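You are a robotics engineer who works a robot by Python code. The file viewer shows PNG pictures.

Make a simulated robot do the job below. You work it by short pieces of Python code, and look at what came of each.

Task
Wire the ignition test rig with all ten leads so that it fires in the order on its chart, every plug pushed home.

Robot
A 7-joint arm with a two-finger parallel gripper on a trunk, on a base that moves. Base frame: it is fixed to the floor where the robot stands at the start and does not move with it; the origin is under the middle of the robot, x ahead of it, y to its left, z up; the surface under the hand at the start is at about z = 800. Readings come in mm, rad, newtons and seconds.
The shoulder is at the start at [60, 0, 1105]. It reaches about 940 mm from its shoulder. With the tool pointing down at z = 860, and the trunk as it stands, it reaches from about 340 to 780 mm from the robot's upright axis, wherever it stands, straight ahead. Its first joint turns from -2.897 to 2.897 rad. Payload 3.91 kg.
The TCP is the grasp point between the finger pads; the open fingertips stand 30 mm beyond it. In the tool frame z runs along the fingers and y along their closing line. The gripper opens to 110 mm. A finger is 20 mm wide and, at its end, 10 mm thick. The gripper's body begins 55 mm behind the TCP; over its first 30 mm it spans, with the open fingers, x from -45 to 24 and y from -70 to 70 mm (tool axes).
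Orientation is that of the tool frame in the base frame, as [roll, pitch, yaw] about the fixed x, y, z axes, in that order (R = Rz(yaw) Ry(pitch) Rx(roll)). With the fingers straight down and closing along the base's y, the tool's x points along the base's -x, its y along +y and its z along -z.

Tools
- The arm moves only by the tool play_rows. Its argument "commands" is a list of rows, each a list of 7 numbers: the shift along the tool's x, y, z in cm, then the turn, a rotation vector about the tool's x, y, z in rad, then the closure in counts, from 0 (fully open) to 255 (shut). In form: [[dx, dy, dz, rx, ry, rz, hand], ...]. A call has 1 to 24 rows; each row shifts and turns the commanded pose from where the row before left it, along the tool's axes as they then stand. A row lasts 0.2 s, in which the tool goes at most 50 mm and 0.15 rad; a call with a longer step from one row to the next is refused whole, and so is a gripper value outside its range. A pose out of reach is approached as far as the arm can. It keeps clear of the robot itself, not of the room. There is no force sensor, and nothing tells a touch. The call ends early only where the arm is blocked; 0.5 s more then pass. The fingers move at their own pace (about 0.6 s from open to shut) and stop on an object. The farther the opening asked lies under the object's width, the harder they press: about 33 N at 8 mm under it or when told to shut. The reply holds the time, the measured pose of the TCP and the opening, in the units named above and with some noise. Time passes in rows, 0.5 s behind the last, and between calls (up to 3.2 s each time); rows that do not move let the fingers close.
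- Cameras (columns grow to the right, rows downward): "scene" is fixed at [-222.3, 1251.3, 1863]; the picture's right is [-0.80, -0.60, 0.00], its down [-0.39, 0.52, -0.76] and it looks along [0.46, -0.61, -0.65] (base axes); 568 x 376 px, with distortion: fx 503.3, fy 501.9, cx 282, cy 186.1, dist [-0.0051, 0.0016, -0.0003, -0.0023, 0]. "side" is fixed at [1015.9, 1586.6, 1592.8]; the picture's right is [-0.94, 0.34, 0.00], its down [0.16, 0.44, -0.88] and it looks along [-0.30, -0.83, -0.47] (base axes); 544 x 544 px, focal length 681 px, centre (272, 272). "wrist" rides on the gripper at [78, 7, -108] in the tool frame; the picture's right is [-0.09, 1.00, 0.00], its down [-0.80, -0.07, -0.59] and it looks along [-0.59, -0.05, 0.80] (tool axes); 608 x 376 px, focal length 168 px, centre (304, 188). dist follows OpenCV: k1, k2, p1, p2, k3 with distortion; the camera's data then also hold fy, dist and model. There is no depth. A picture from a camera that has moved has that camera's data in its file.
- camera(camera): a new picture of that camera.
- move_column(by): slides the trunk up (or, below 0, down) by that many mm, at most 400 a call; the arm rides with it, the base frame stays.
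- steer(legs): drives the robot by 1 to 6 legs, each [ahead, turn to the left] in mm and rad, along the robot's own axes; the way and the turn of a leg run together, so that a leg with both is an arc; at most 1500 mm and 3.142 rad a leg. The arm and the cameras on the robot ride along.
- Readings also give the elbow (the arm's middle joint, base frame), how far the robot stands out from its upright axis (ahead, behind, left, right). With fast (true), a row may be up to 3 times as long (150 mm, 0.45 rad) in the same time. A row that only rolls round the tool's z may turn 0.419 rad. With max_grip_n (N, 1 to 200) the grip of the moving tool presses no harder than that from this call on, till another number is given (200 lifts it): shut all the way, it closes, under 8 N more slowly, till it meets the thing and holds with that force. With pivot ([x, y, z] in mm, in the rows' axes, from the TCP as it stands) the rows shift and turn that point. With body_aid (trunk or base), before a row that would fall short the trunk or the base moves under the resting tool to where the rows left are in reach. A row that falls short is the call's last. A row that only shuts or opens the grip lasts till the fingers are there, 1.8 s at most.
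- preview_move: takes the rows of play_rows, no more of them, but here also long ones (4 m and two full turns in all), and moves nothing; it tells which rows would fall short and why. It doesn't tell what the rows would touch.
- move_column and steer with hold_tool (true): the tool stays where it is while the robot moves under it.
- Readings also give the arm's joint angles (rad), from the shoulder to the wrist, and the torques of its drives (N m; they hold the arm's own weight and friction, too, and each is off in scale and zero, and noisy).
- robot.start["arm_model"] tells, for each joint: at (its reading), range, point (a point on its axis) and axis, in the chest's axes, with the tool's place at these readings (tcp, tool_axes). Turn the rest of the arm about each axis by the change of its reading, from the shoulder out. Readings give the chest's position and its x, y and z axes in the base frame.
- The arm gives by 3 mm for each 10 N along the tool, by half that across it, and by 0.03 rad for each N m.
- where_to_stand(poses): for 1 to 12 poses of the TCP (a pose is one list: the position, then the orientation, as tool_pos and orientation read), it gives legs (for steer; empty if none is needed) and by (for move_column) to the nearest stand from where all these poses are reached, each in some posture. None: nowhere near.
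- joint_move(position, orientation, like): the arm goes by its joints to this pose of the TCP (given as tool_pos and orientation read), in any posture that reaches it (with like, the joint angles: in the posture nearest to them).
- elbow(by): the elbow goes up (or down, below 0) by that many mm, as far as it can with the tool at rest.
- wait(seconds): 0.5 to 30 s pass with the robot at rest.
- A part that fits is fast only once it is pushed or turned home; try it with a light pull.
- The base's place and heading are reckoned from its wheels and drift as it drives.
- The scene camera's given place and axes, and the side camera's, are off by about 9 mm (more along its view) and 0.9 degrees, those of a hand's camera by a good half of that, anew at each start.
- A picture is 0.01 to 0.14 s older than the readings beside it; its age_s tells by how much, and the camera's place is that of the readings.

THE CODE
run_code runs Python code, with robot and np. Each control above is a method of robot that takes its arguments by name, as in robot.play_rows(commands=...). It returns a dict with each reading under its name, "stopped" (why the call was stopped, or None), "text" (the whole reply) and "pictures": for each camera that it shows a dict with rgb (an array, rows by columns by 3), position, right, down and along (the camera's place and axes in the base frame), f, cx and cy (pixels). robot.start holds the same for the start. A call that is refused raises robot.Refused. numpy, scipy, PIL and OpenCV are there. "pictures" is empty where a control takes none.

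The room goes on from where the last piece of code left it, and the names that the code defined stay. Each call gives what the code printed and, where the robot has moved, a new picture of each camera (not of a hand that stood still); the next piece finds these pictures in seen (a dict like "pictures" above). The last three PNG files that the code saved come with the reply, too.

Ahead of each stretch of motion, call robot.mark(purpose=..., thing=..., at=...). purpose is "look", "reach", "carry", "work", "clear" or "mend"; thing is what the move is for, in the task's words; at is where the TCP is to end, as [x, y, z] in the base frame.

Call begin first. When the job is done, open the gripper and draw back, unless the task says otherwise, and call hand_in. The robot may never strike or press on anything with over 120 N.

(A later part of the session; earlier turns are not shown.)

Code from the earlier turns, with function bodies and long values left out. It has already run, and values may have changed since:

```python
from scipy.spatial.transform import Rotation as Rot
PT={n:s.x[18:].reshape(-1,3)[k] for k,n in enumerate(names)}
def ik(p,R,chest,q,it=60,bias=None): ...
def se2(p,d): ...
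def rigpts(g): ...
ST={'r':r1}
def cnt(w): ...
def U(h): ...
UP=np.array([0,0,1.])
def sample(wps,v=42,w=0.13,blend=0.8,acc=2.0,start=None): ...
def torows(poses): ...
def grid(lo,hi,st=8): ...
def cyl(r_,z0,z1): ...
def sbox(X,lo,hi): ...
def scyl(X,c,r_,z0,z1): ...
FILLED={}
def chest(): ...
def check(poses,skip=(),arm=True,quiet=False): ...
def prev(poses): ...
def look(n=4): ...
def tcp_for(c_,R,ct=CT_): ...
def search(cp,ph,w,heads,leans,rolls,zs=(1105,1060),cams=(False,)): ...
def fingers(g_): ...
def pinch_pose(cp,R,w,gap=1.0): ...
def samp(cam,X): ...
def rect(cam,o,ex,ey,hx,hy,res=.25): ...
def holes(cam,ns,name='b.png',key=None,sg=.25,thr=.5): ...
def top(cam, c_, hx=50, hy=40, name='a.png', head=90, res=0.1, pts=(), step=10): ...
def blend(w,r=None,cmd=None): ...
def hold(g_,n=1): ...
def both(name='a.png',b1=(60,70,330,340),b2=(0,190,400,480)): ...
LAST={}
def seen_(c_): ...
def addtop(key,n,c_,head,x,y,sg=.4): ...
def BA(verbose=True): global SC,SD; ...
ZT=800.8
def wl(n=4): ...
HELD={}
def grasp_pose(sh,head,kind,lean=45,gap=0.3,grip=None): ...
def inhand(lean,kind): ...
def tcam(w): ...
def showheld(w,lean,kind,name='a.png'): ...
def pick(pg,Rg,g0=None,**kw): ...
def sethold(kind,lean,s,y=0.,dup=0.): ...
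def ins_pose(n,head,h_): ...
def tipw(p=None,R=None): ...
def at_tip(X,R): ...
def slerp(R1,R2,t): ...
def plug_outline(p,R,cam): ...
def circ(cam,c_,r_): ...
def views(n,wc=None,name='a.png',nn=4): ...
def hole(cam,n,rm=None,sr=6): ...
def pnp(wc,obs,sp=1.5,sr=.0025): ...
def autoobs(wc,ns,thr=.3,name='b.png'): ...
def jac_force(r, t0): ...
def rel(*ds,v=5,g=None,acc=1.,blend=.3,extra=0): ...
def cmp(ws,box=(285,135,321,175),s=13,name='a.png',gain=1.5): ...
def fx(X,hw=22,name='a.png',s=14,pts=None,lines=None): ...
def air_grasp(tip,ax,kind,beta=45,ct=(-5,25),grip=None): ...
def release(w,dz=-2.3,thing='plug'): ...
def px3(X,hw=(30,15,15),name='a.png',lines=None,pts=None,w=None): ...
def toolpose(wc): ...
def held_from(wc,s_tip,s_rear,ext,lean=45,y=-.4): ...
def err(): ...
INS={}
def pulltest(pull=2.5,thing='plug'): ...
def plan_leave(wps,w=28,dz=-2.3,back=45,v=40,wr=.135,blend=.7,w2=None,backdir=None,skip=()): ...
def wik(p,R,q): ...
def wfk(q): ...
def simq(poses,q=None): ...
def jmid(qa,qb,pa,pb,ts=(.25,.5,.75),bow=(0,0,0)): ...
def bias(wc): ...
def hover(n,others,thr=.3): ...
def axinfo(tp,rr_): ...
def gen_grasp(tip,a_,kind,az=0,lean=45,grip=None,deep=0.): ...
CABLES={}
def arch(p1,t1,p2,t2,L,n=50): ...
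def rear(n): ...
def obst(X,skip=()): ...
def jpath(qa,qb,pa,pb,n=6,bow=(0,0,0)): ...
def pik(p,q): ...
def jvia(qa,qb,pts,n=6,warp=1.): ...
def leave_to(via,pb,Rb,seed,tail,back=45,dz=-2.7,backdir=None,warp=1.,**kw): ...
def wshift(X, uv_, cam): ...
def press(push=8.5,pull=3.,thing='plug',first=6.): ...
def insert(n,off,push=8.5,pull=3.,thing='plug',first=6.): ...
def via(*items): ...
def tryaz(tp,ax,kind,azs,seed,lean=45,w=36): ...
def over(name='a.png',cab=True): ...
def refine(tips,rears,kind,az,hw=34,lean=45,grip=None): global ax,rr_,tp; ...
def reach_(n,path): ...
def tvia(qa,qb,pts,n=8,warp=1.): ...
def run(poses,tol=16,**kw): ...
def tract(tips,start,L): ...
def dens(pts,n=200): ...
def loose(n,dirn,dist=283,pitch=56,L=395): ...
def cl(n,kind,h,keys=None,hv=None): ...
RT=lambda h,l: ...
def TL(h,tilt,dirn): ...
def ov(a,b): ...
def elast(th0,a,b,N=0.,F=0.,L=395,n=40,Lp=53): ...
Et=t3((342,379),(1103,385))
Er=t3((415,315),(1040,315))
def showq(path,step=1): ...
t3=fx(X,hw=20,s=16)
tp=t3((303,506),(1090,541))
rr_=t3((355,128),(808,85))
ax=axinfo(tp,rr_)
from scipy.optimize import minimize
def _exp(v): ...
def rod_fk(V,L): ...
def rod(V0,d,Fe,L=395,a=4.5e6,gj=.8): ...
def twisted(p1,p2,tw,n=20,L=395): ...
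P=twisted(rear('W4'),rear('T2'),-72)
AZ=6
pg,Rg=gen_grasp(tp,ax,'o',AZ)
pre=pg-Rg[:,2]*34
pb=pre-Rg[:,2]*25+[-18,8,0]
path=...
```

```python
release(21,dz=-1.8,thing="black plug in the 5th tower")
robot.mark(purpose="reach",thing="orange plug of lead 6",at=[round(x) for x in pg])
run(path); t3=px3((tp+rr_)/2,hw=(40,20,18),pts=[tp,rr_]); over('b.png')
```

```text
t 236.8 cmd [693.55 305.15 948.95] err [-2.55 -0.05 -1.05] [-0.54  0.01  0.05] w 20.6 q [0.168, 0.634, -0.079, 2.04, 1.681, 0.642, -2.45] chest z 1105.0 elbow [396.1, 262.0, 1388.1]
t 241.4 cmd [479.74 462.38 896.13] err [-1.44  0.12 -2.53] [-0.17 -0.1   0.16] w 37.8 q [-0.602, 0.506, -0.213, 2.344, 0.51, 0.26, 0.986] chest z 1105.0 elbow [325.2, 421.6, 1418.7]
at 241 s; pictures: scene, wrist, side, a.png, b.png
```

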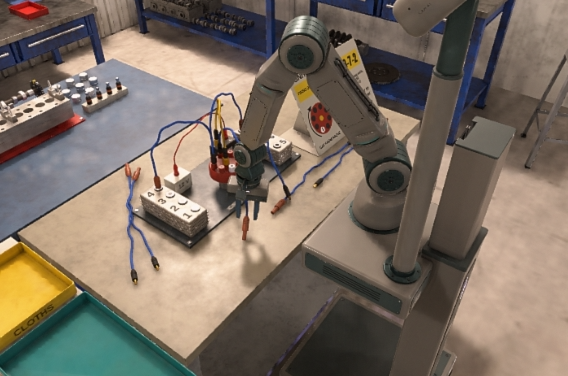

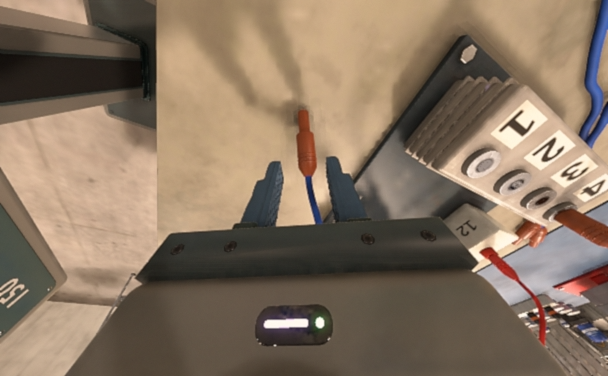

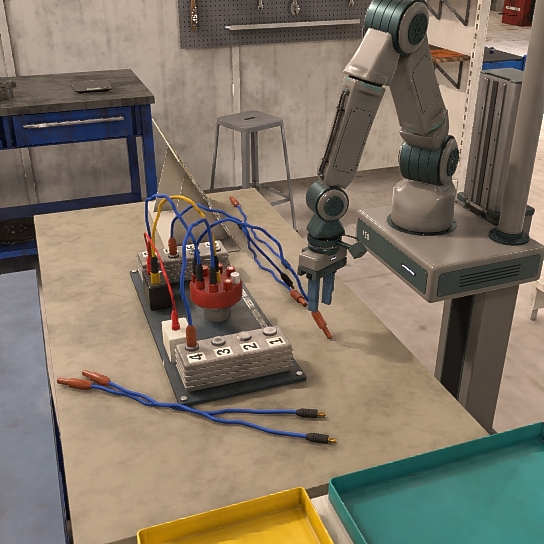

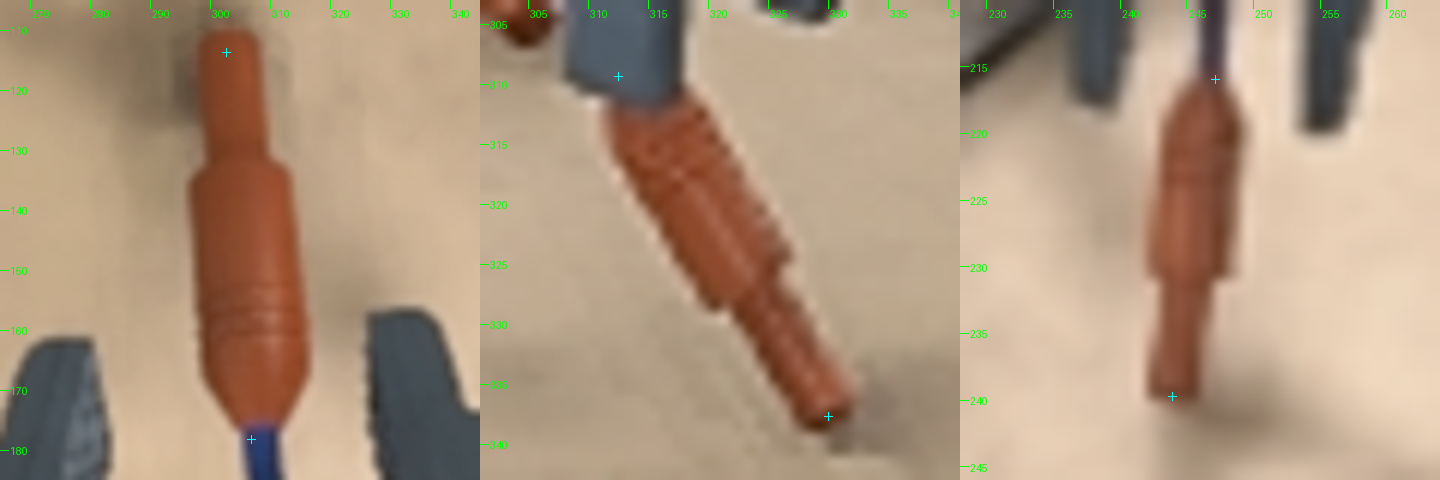

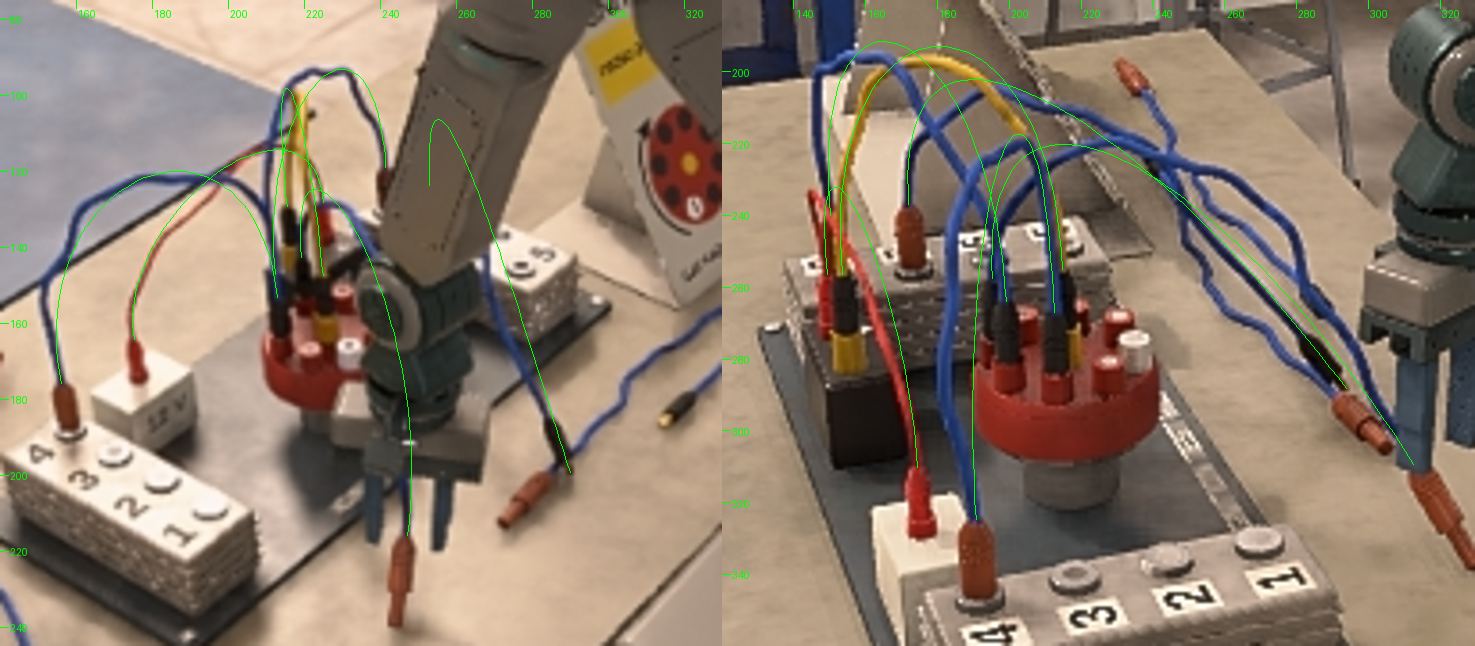

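```python
pg,Rg=refine([(229,36),(828,418),(1172,397)],[(260,425),(618,76),(1215,79)],'o',AZ,hw=40); print(pg,np.degrees(Rot.from_matrix(Rg@ST['R'].T).as_rotvec()))
del CABLES['loose']
robot.mark(purpose="reach",thing="orange plug of lead 6",at=[round(x) for x in pg])
pick(pg,Rg); w=wl(); showheld(w,45,'o')
```

```text
[468.24 496.39 804.33] [array([0.1, 1.3]), array([ 0.5, -0. ]), array([-0.2,  0.2])]
[491.34 451.13 852.99] [array([-0.5,  1.4]), array([0.3, 0.2]), array([-0.3,  0.2])]
len 70.4 head 117.0 pitch 43.8
dd [-0.31  1.24 -0.46] bias [-1.2   0.16 -1.55]
[482.32 467.   863.48] [0.02 0.01 0.43]
[(('fing', 'table'), (30.4, 5)), (('fing', 'plate'), (60.2, 5)), (('body', 'blockL'), (80.6, 4))]
t 243.3 cmd [482.32 467.   863.48] err [-3.02  0.4  -0.98] [-0.25 -0.02  0.3 ] w 17.9 q [-0.532, 0.597, -0.124, 2.325, 0.55, 0.176, 0.942] chest z 1105.0 elbow [356.2, 426.0, 1398.7]
torque change [-0.26 -0.93  0.08  0.51 -0.07  0.    0.07]
at 243 s; pictures: scene, wrist, side, a.png
```

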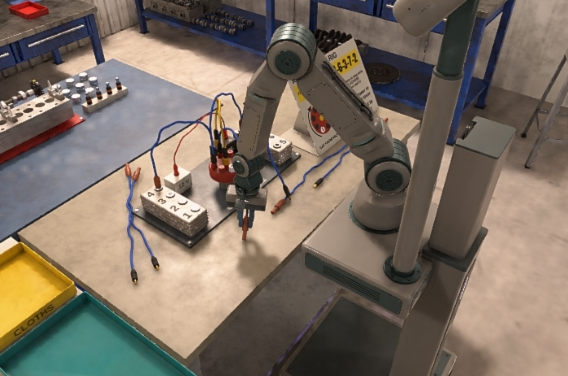

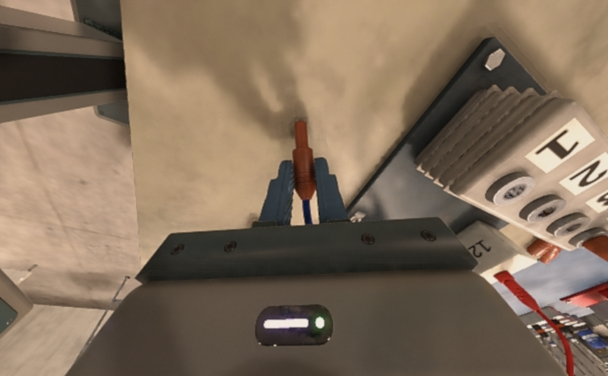

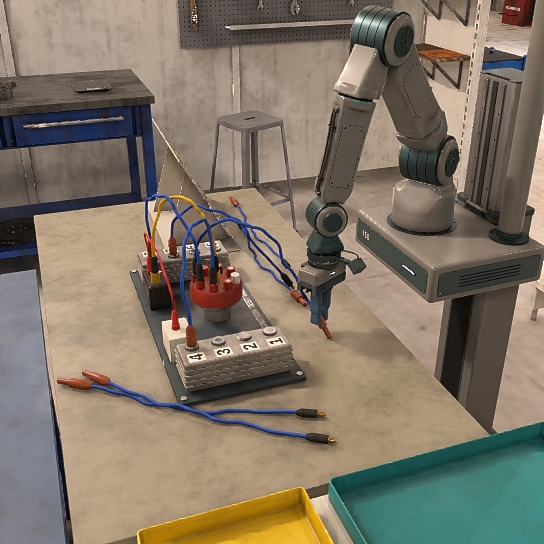

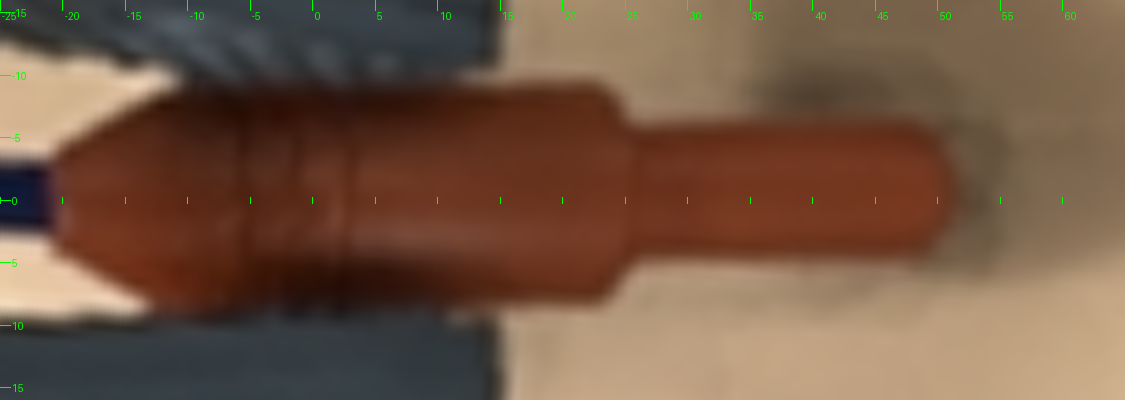

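```python
sethold('o',45,50.4,-.7); X0=ST['P']+ST['R']@HELD['tip']; Rs_=ST['R']
p6,R6=ins_pose('W6',17,9); W6=PT['W6']
path=sample(via((X0+[4,-8,40],Rs_),((505,410,925),RT(-38,10)),((535,310,975),RT(-14,22)),((565,215,988),RT(4,36)),((600,150,962),RT(14,44)),(W6+[-28,-10,42],R6),(W6+UP*20,R6,.5),(W6+UP*9,R6,.35)),v=40,w=.135,blend=.7)
w_=check(path,skip=('W6',)); reach_('T4',path)
T=np.array([p+R@HELD['tip'] for p,R,_ in path]); print('tip to loose lead',np.linalg.norm(dens(T)[:,None]-dens(CABLES['al'])[None],axis=2).min())
robot.mark(purpose="carry",thing="orange plug of lead 6 to well 6",at=[round(x) for x in p6])
if w_[0][1][0]>8 and len(path)<24:
    run(path+path[-1:]); off=hover('W6',['W5']); over('c.png')
```

```text
19 rows; nearest [(('body', '~al'), (17.5, 18)), (('fing', '~al'), (24.4, 13)), (('body', 'chart'), (33.9, 18)), (('fing', 'plugW7'), (34.8, 18)), (('fing', 'table'), (40.6, 0)), (('fing', 'blockR'), (49.7, 18))]
 q end [ 0.49  0.6  -0.08  2.12  1.85  0.6  -2.53  0.01  0.01] 
 min [-0.78  0.07 -0.61  2.12 -0.16  0.15 -2.53  0.    0.  ] 
 max [ 0.52  0.6  -0.02  2.43  1.85  0.61  0.97  0.02  0.02]  max step [0.5  0.12 0.37 0.08 0.86 0.16 1.07]
[267, 251, 228, 207, 190, 178, 172, 171, 174, 180, 190, 200, 207, 210, 206, 200, 191, 188, 187]
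tip to loose lead 24.094482673360634
t 248.0 cmd [651.92 130.8  950.  ] err [-2.42 -0.7  -0.7 ] [-0.53 -0.02 -0.12] w 17.9 q [0.532, 0.592, -0.023, 2.129, 1.862, 0.574, -2.559] chest z 1104.0 elbow [358.3, 181.9, 1395.4]
tip est [-1.59 -0.68  8.94]
pnp shift [-1.09 -0.9  -1.51 -0.02  0.03 -0.01] sd [1.19 0.61 1.2 ] res {'W5': (-0.0, -0.1)}
tip off [-2.72 -1.62  7.34] axis tilt [-0.02 -0.37]
at 248 s; pictures: scene, wrist, side, a.png, b.png, c.png
```

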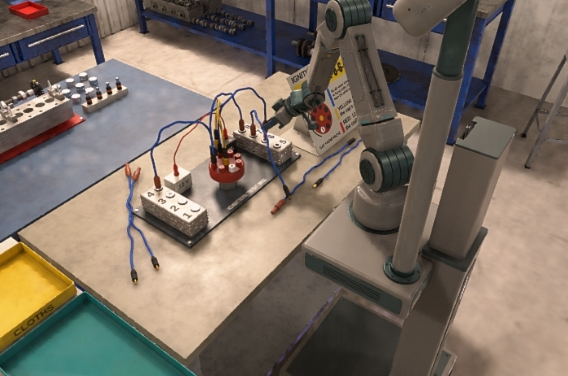

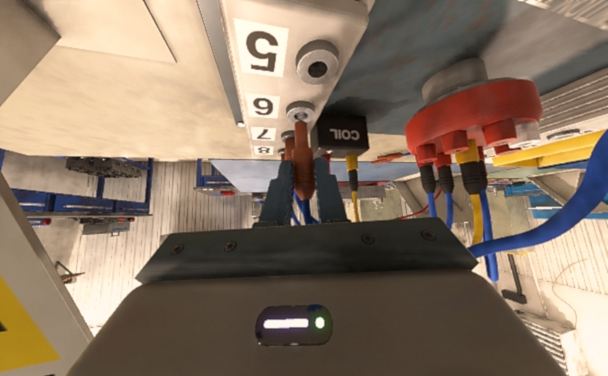

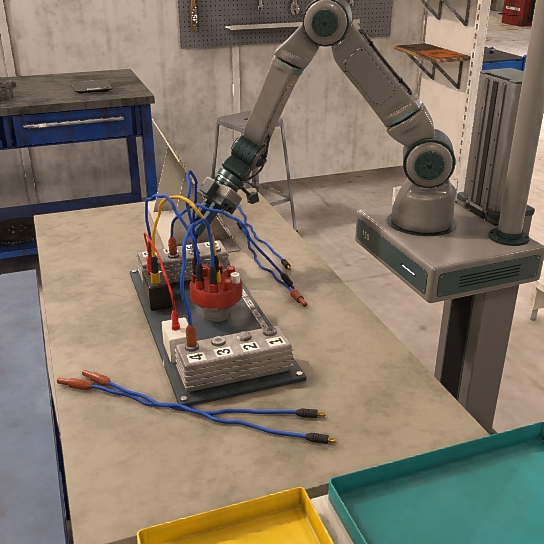

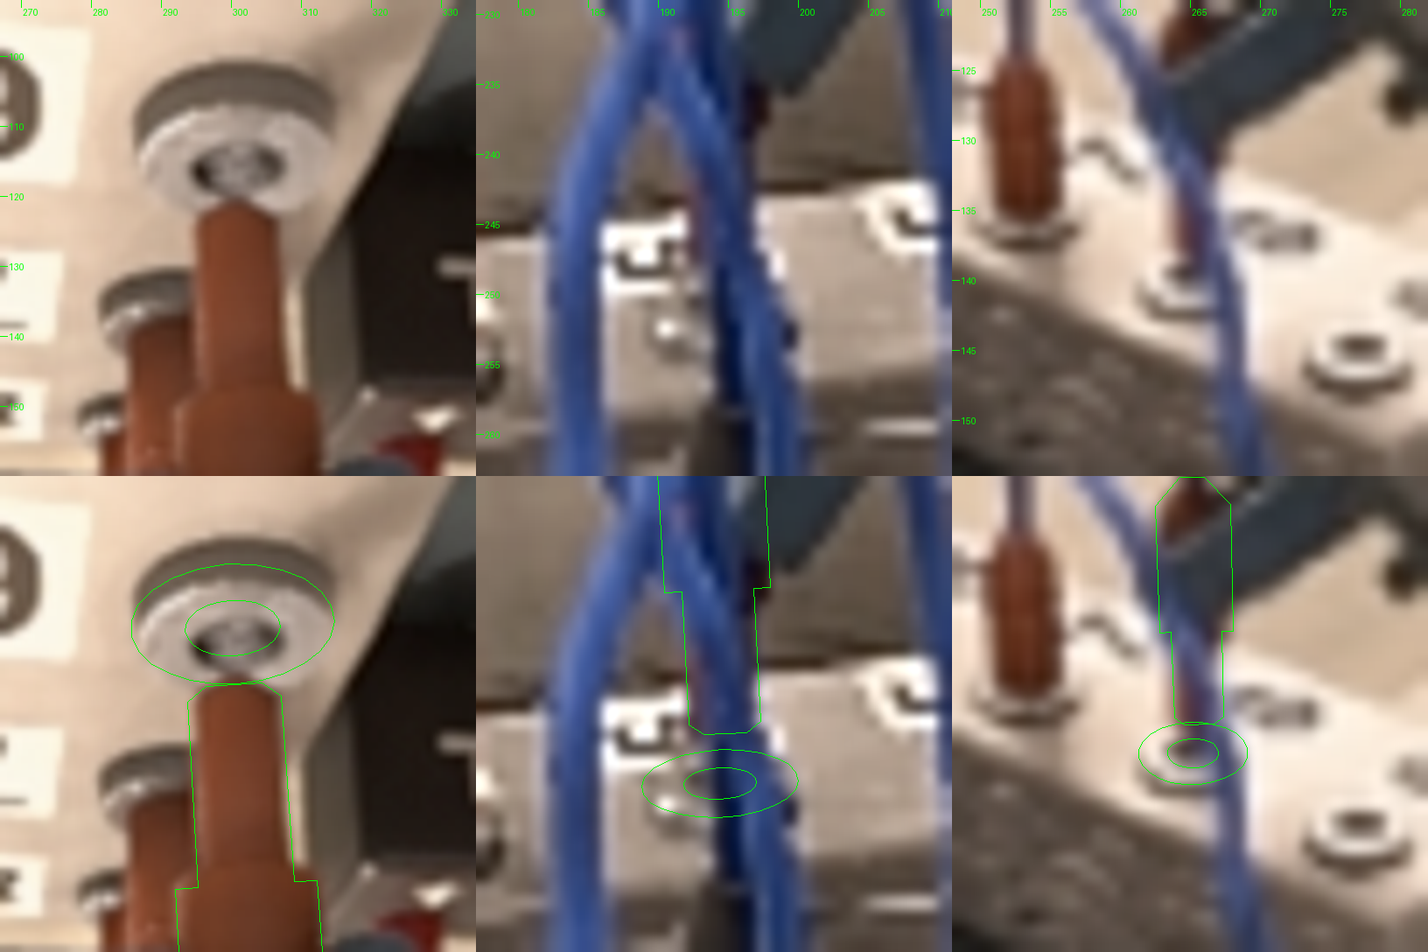

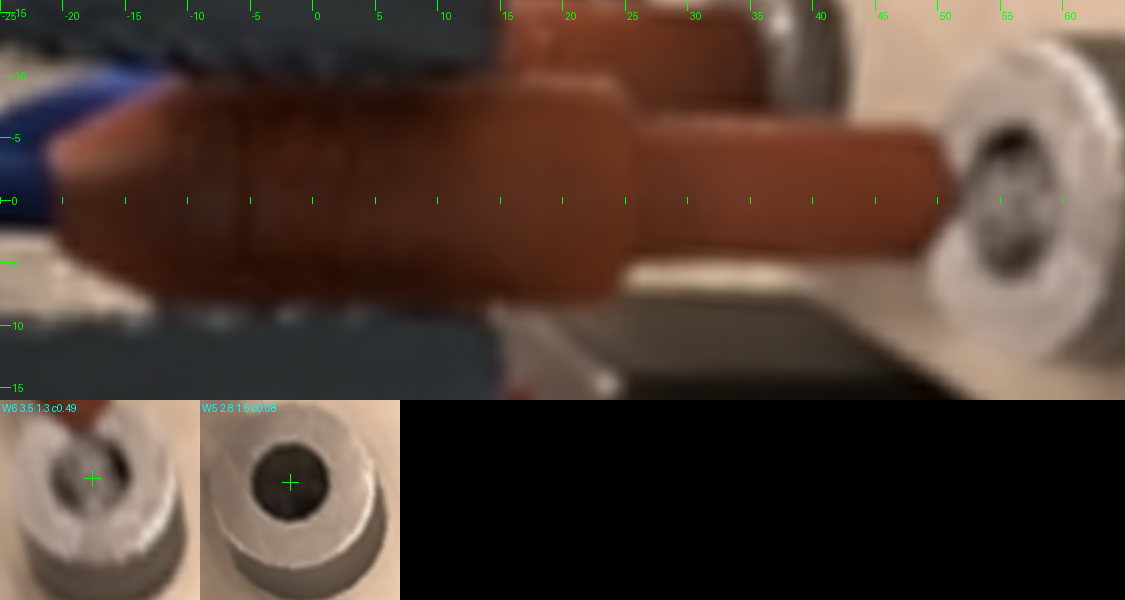

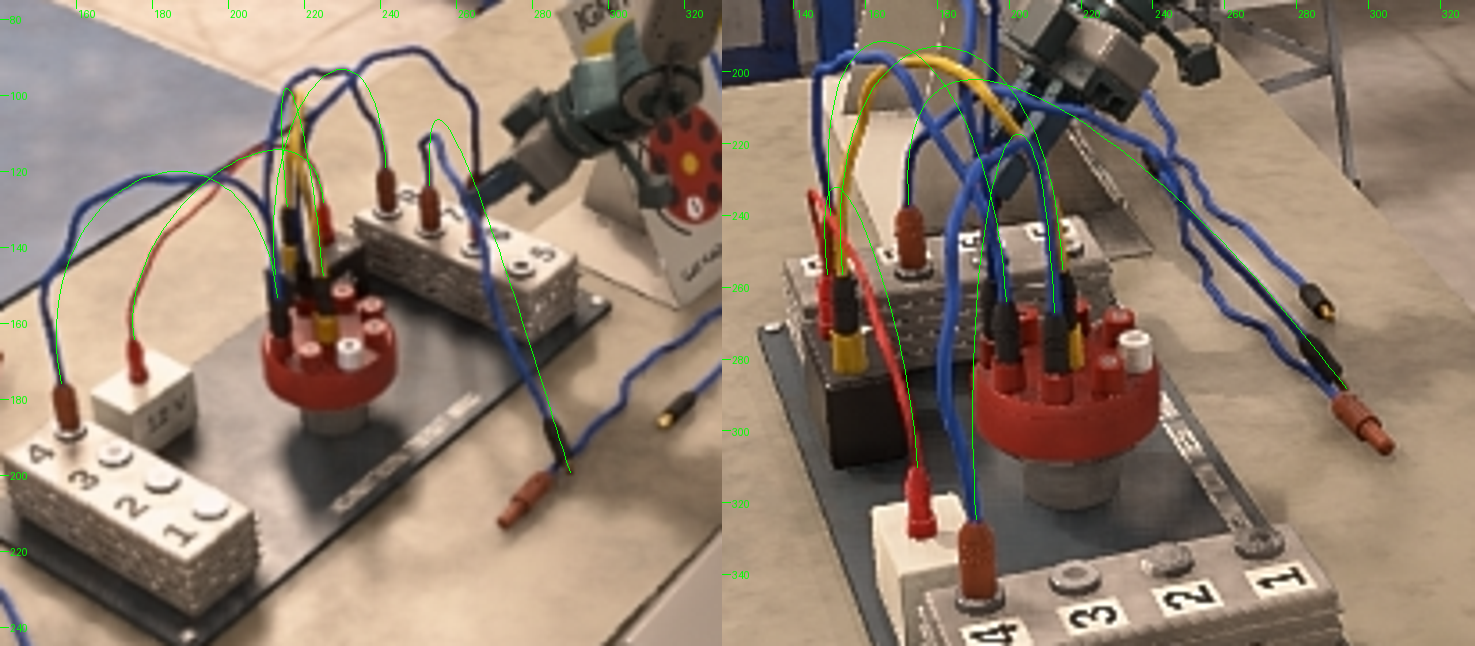

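```python
insert('W6',[-2.5,-1.4,7.0],push=9.5,pull=2.3,thing="orange plug in well 6",first=7)
```

```text
t 249.5 cmd [654.42 132.2  936.  ] err [-3.92 -1.1   3.5 ] [-0.65 -0.18 -0.22] w 17.9 q [0.522, 0.618, -0.028, 2.126, 1.911, 0.583, -2.604] chest z 1103.5 elbow [368.2, 179.9, 1391.1]
entered: err change [-1.5 -0.4  4.2] force [-2.15 -2.31  8.54]
RESISTS at the mouth
tip est [ 0.15 -0.31 -2.48]
at 249 s; pictures: scene, wrist, side, a.png
```

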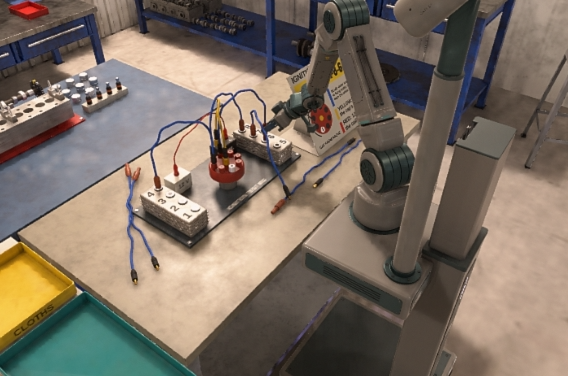

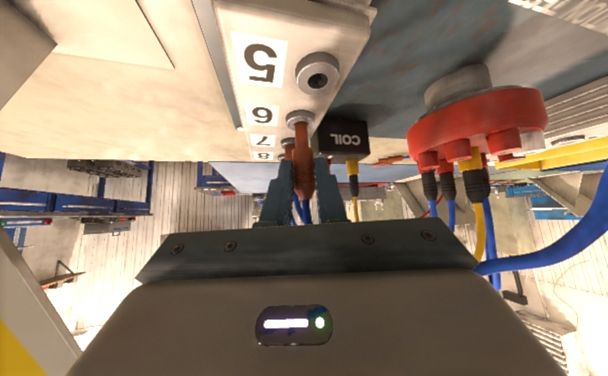

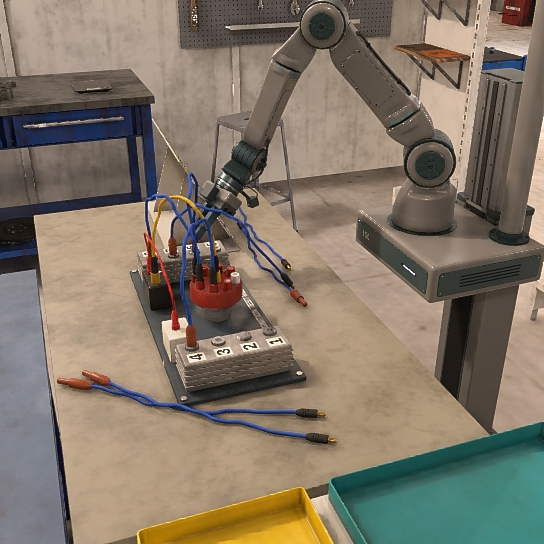

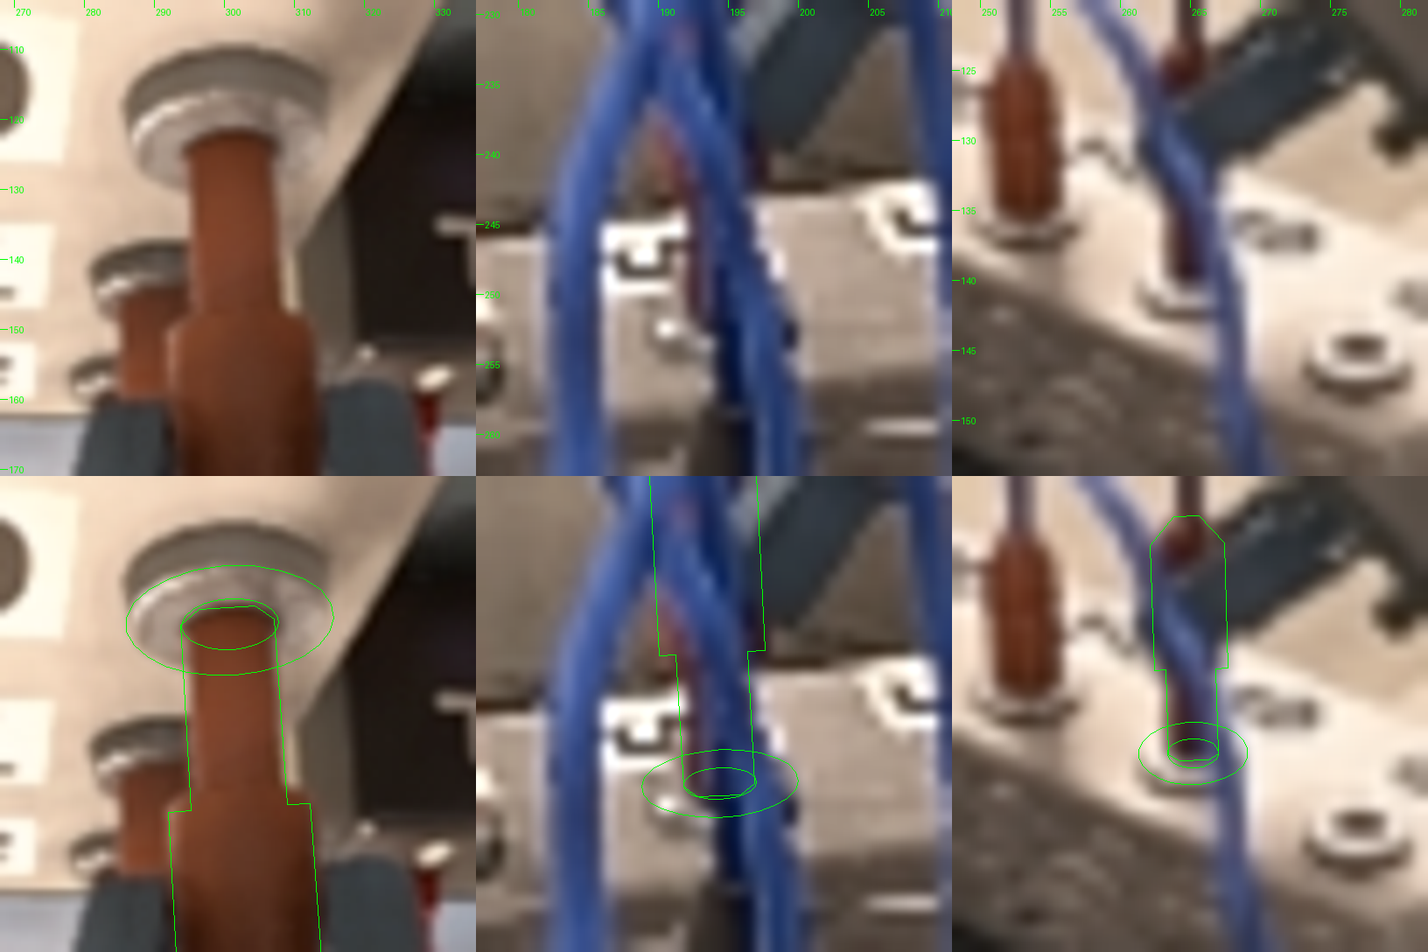

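```python
robot.mark(purpose="work",thing="press orange plug in well 6 home",at=[650,130,914])
run(rel([-1.2,-1.4,0],v=4,extra=1)); print(ST['r']['tool_pos'],'force',jac_force(ST['r'],INS['t0'])); wc=views('W6')
```

```text
t 250.1 cmd [653.22 130.8  936.  ] err [-1.82  1.2  -0.5 ] [-0.36  0.27  0.01] w 17.6 q [0.545, 0.63, -0.005, 2.122, 1.908, 0.572, -2.613] chest z 1105.5 elbow [367.2, 173.3, 1392.0]
[651.4, 132.0, 935.5] force [ 0.55 -1.83 -3.39]
tip est [-0.4   0.26 -5.62]
at 250 s; pictures: scene, wrist, side, a.png
```

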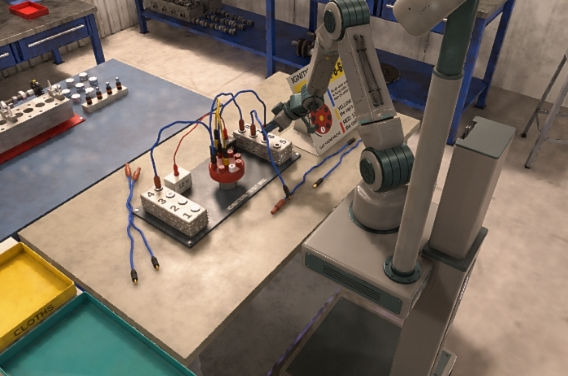

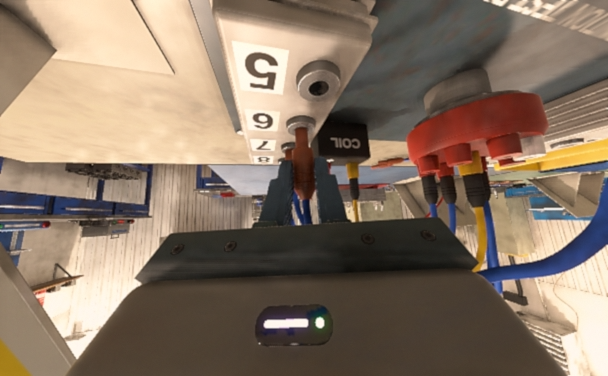

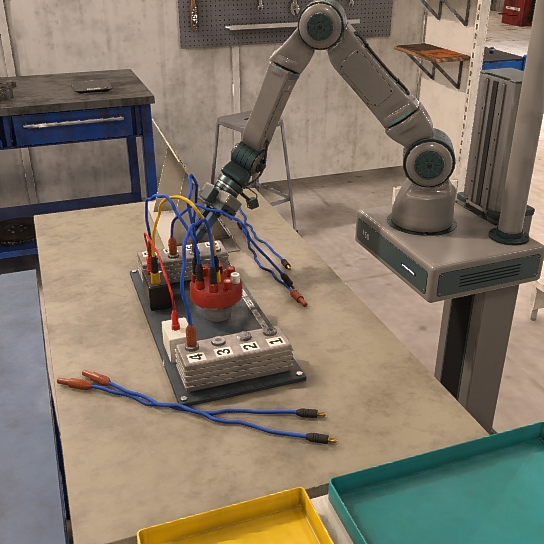

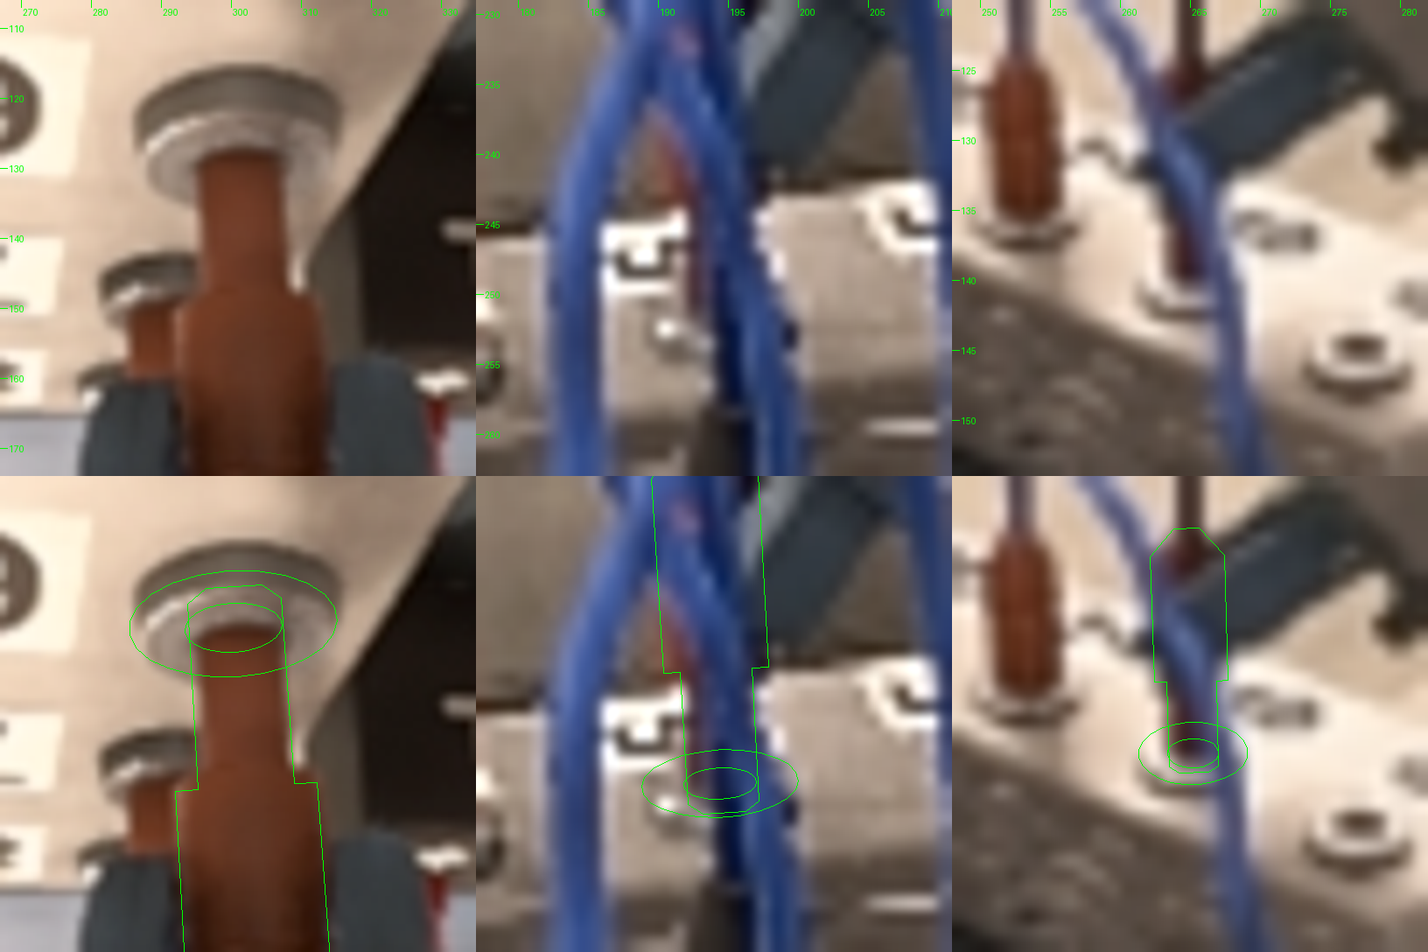

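```python
LAST['in']=wc; press(9.5,2.3,"orange plug in well 6",7)
```

```text
t 252.0 cmd [655.49 131.5  906.2 ] err [-5.39 -1.5   8.  ] [-0.06 -0.83  0.26] w 17.5 q [0.536, 0.691, -0.021, 2.112, 1.977, 0.618, -2.697] chest z 1105.6 elbow [384.9, 167.3, 1373.4]
pressed: give 9.0 force [-2.43 -0.03 18.35]
t 253.1 cmd [653.22 130.8  917.5 ] err [-1.42  0.7  -2.9 ] [-0.22  0.08  0.04] w 17.5 q [0.529, 0.681, -0.023, 2.115, 1.969, 0.6, -2.679] chest z 1105.0 elbow [384.3, 170.5, 1375.4]
pull: hand rose 0.4 give -1.9 force [ 1.94 -0.65 -7.76]
at 253 s; pictures: scene, wrist, side, a.png
```

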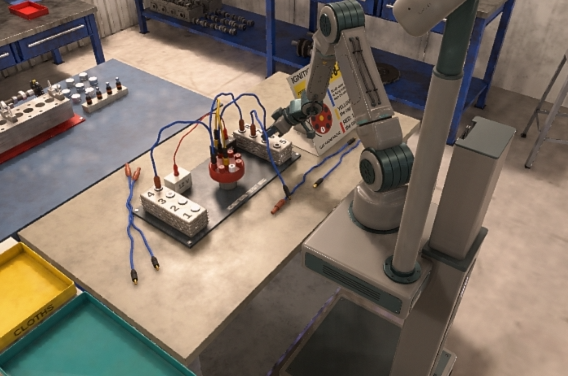

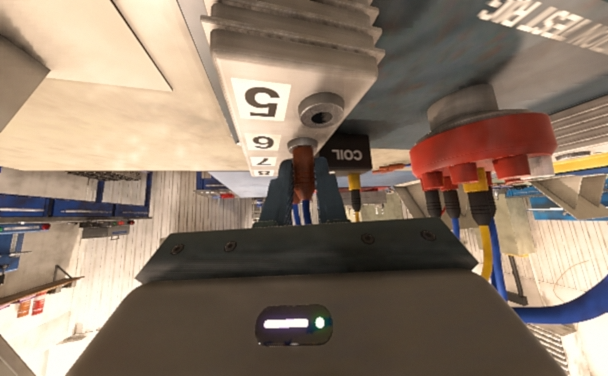

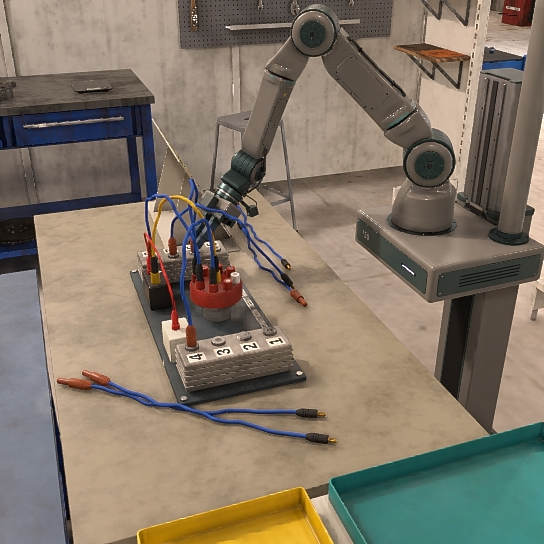

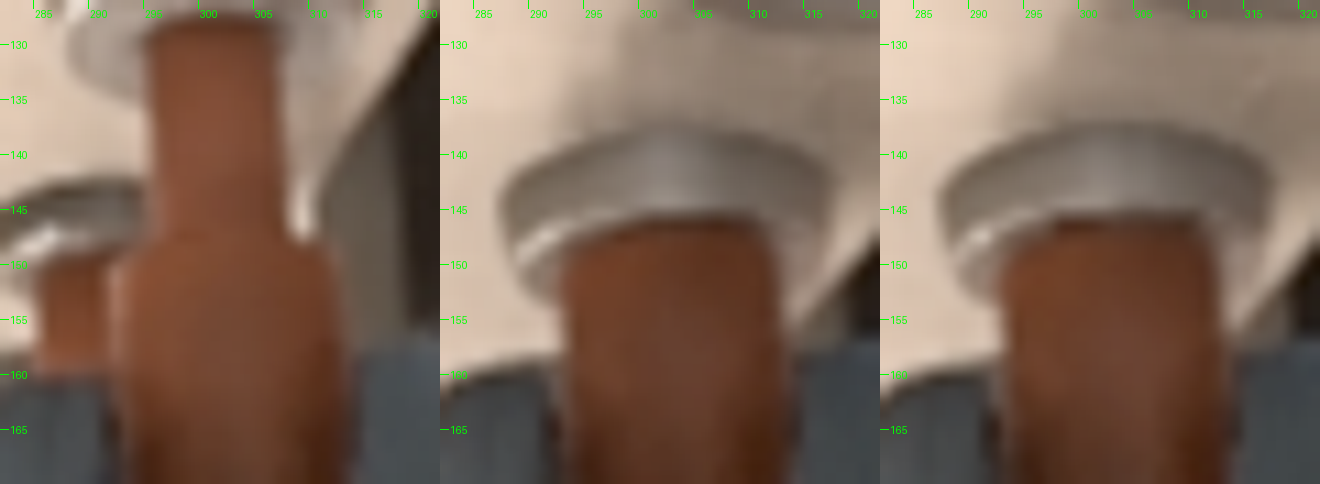

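```python
FILLED['W6']=(9,45); CABLES['6']=twisted(rear('T4'),rear('W6'),-200); over('a.png')
def go(path,skip=(),minc=3,maxstep=.42,ignore=()):
    w_=check(path,skip); c_,cR=chest(); q=np.array(ST['r']['joint angles']); ms=0; me=0
    for p,R,_ in path:
        q2,e1,e2=ik(cR.T@(p-c_),cR.T@R,np.zeros(3),q); ms=max(ms,np.abs(q2-q).max()); me=max(me,e1); q=q2
    ok=ms<maxstep and me<1 and all(v[0]>=minc for k,v in w_ if k[1] not in ignore); print('OK' if ok else 'NOT OK',round(ms,2),round(me,1)); return ok
aE=axinfo(Et,Er); hd=90.4; sh=(Et+Er)/2+aE*11.5
pg,Rg=grasp_pose(sh,hd,'k',45,1.); pre=pg-Rg[:,2]*12+UP*24; print(pg)
for mid in ([((520,90,975),RT(0,25)),((450,85,945),RT(-40,-12)),(pre+[0,-6,35],RT(-82,-41))],
            [((520,90,975),RT(-15,32)),((455,85,945),RT(-65,0)),(pre+[0,-6,35],RT(-88,-38))]):
    path=plan_leave(mid+[(pre,Rg,.5)],w=32,w2=26,dz=-2.0); showq(path,3)
```

```text
len 55.4 head 90.4 pitch -1.8
[438.24 125.65 830.08]
23 rows; nearest [(('fing', 'plugW6'), (6.7, 0)), (('fing', '~6'), (12.7, 0)), (('fing', 'W6'), (16.4, 0)), (('body', '~al'), (19.8, 0)), (('fing', 'blockR'), (20.6, 0)), (('body', '~6'), (23.2, 0))]
 q end [ 0.39  0.94 -0.58  2.04  0.95  1.3  -0.11  0.01  0.  ] 
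 min [ 0.05  0.34 -0.72  2.04  0.53  0.33 -2.67  0.    0.  ] 
 max [ 0.58  0.94 -0.02  2.32  1.95  1.3  -0.11  0.07  0.02]  max step [0.13 0.07 0.13 0.05 0.27 0.09 0.36]
[649. 130. 921.] z [ 0.68  0.21 -0.71] [ 0.54  0.66 -0.02  2.13  1.95  0.6  -2.67] 0.0
[587. 111. 962.] z [ 0.6   0.13 -0.79] [ 0.58  0.46 -0.05  2.26  1.73  0.49 -2.41] 0.0
[513.  90. 971.] z [ 0.36 -0.   -0.93] [ 0.43  0.34 -0.25  2.32  1.02  0.34 -1.48] 0.0
[482.  87. 959.] z [ 0.1   0.02 -0.99] [ 0.12  0.43 -0.58  2.25  0.62  0.55 -0.79] 0.0
[454.  86. 945.] z [-0.13  0.13 -0.98] [ 0.05  0.57 -0.72  2.16  0.53  0.81 -0.44] 0.0
[445.  96. 925.] z [-0.18  0.37 -0.91] [ 0.16  0.7  -0.7   2.08  0.65  1.05 -0.28] 0.0
[440. 108. 903.] z [-0.12  0.6  -0.79] [ 0.29  0.82 -0.65  2.04  0.79  1.24 -0.14] 0.0
[438. 116. 866.] z [-0.02  0.7  -0.71] [ 0.38  0.93 -0.59  2.04  0.94  1.29 -0.11] 0.0
[438. 117. 863.] z [-0.    0.71 -0.71] [ 0.39  0.94 -0.58  2.04  0.95  1.3  -0.11] 0.0
24 rows; nearest [(('fing', 'plugW6'), (6.7, 0)), (('fing', '~6'), (12.7, 0)), (('fing', 'W6'), (16.3, 0)), (('body', '~al'), (19.8, 0)), (('fing', 'blockR'), (20.5, 0)), (('body', '~6'), (23.1, 0))]
 q end [ 1.56  1.1   0.86  2.04  2.86 -0.9  -2.11  0.03  0.02] 
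 min [ 0.53  0.3  -0.09  2.04  1.88 -0.9  -2.67  0.    0.  ] 
 max [ 1.56  1.1   0.87  2.43  2.86  0.6  -2.01  0.04  0.02]  max step [0.39 0.09 0.44 0.06 0.17 0.21 0.26]
[649. 130. 921.] z [ 0.68  0.21 -0.71] [ 0.54  0.66 -0.02  2.13  1.95  0.6  -2.67] 0.0
[597. 114. 960.] z [ 0.66  0.11 -0.75] [ 0.57  0.49 -0.05  2.27  1.93  0.53 -2.56] 0.0
[532.  94. 972.] z [ 0.54 -0.1  -0.84] [ 0.53  0.33 -0.09  2.42  2.11  0.28 -2.43] 0.0
[499.  88. 965.] z [ 0.34 -0.15 -0.93] [ 1.15  0.36  0.62  2.4   1.96 -0.16 -2.01] 0.0
[474.  86. 954.] z [ 0.14 -0.09 -0.99] [ 1.29  0.45  0.78  2.33  2.31 -0.44 -2.06] 0.0
[453.  89. 939.] z [-0.02  0.09 -1.  ] [ 1.36  0.57  0.82  2.25  2.55 -0.64 -2.03] 0.0
[444. 102. 915.] z [-0.05  0.41 -0.91] [ 1.47  0.78  0.86  2.15  2.77 -0.79 -2.1 ] 0.0
[438. 114. 881.] z [-0.01  0.66 -0.75] [ 1.55  1.02  0.87  2.07  2.86 -0.88 -2.1 ] 0.0
[438. 117. 863.] z [-0.    0.71 -0.71] [ 1.56  1.1   0.86  2.04  2.86 -0.9  -2.11] 0.0
at 253 s; pictures: a.png
```

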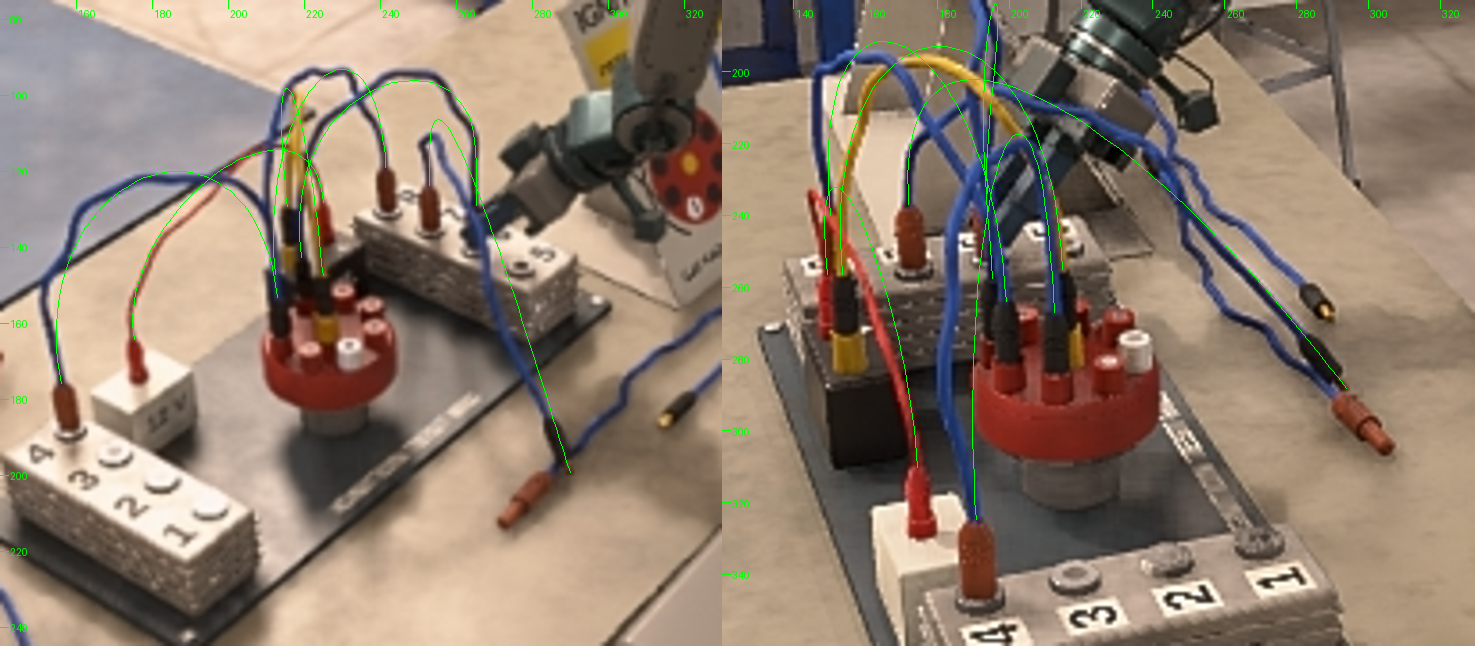

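```python
mid=[((520,90,975),RT(3,22)),((450,85,945),RT(-38,-14)),(pre+[0,-6,35],RT(-82,-41))]
path=plan_leave(mid+[(pre,Rg,.5)],w=32,w2=28,dz=-2.0,wr=.14)
if go(path):
    release(32,dz=-2.0,thing="orange plug in well 6")
    robot.mark(purpose="reach",thing="black plug of the lead for cylinder 3",at=[round(x) for x in pg])
    run(path); wc=wl(); top(wc,np.r_[sh[:2],ZT+7.2],56,38,'a.png',hd,.1,step=5); print(bias(wc))
```

```text
23 rows; nearest [(('fing', 'plugW6'), (6.7, 0)), (('fing', '~6'), (12.7, 0)), (('fing', 'W6'), (16.3, 0)), (('body', '~al'), (19.8, 0)), (('fing', 'blockR'), (20.5, 0)), (('body', '~6'), (23.1, 0))]
 q end [ 0.38  0.95 -0.59  2.04  0.95  1.3  -0.12  0.01  0.01] 
 min [ 0.05  0.35 -0.73  2.04  0.52  0.37 -2.67  0.    0.  ] 
 max [ 0.58  0.95 -0.02  2.29  1.95  1.3  -0.11  0.05  0.01]  max step [0.12 0.07 0.14 0.04 0.3  0.09 0.36]
23 rows; nearest [(('fing', 'plugW6'), (6.7, 0)), (('fing', '~6'), (12.7, 0)), (('fing', 'W6'), (16.3, 0)), (('body', '~al'), (19.8, 0)), (('fing', 'blockR'), (20.5, 0)), (('body', '~6'), (23.1, 0))]
 q end [ 0.38  0.95 -0.59  2.04  0.95  1.3  -0.12  0.01  0.01] 
 min [ 0.05  0.35 -0.73  2.04  0.52  0.37 -2.67  0.    0.  ] 
 max [ 0.58  0.95 -0.02  2.29  1.95  1.3  -0.11  0.05  0.01]  max step [0.12 0.07 0.14 0.04 0.3  0.09 0.36]
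OK 0.36 0.1
t 253.8 cmd [653.22 130.8  915.5 ] err [-1.02  0.7  -0.4 ] [-0.09 -0.06  0.12] w 31.9 q [0.531, 0.682, -0.023, 2.114, 1.969, 0.604, -2.679] chest z 1105.4 elbow [381.7, 172.2, 1374.0]
t 258.9 cmd [438.3  117.17 862.57] err [-0.8  -0.97  0.63] [-0.19 -0.23  0.24] w 28.5 q [0.377, 0.949, -0.599, 2.03, 0.956, 1.309, -0.119] chest z 1104.6 elbow [447.8, 166.6, 1302.3]
[-0.39 -0.38  0.  ]
at 259 s; pictures: scene, wrist, side, a.png
```

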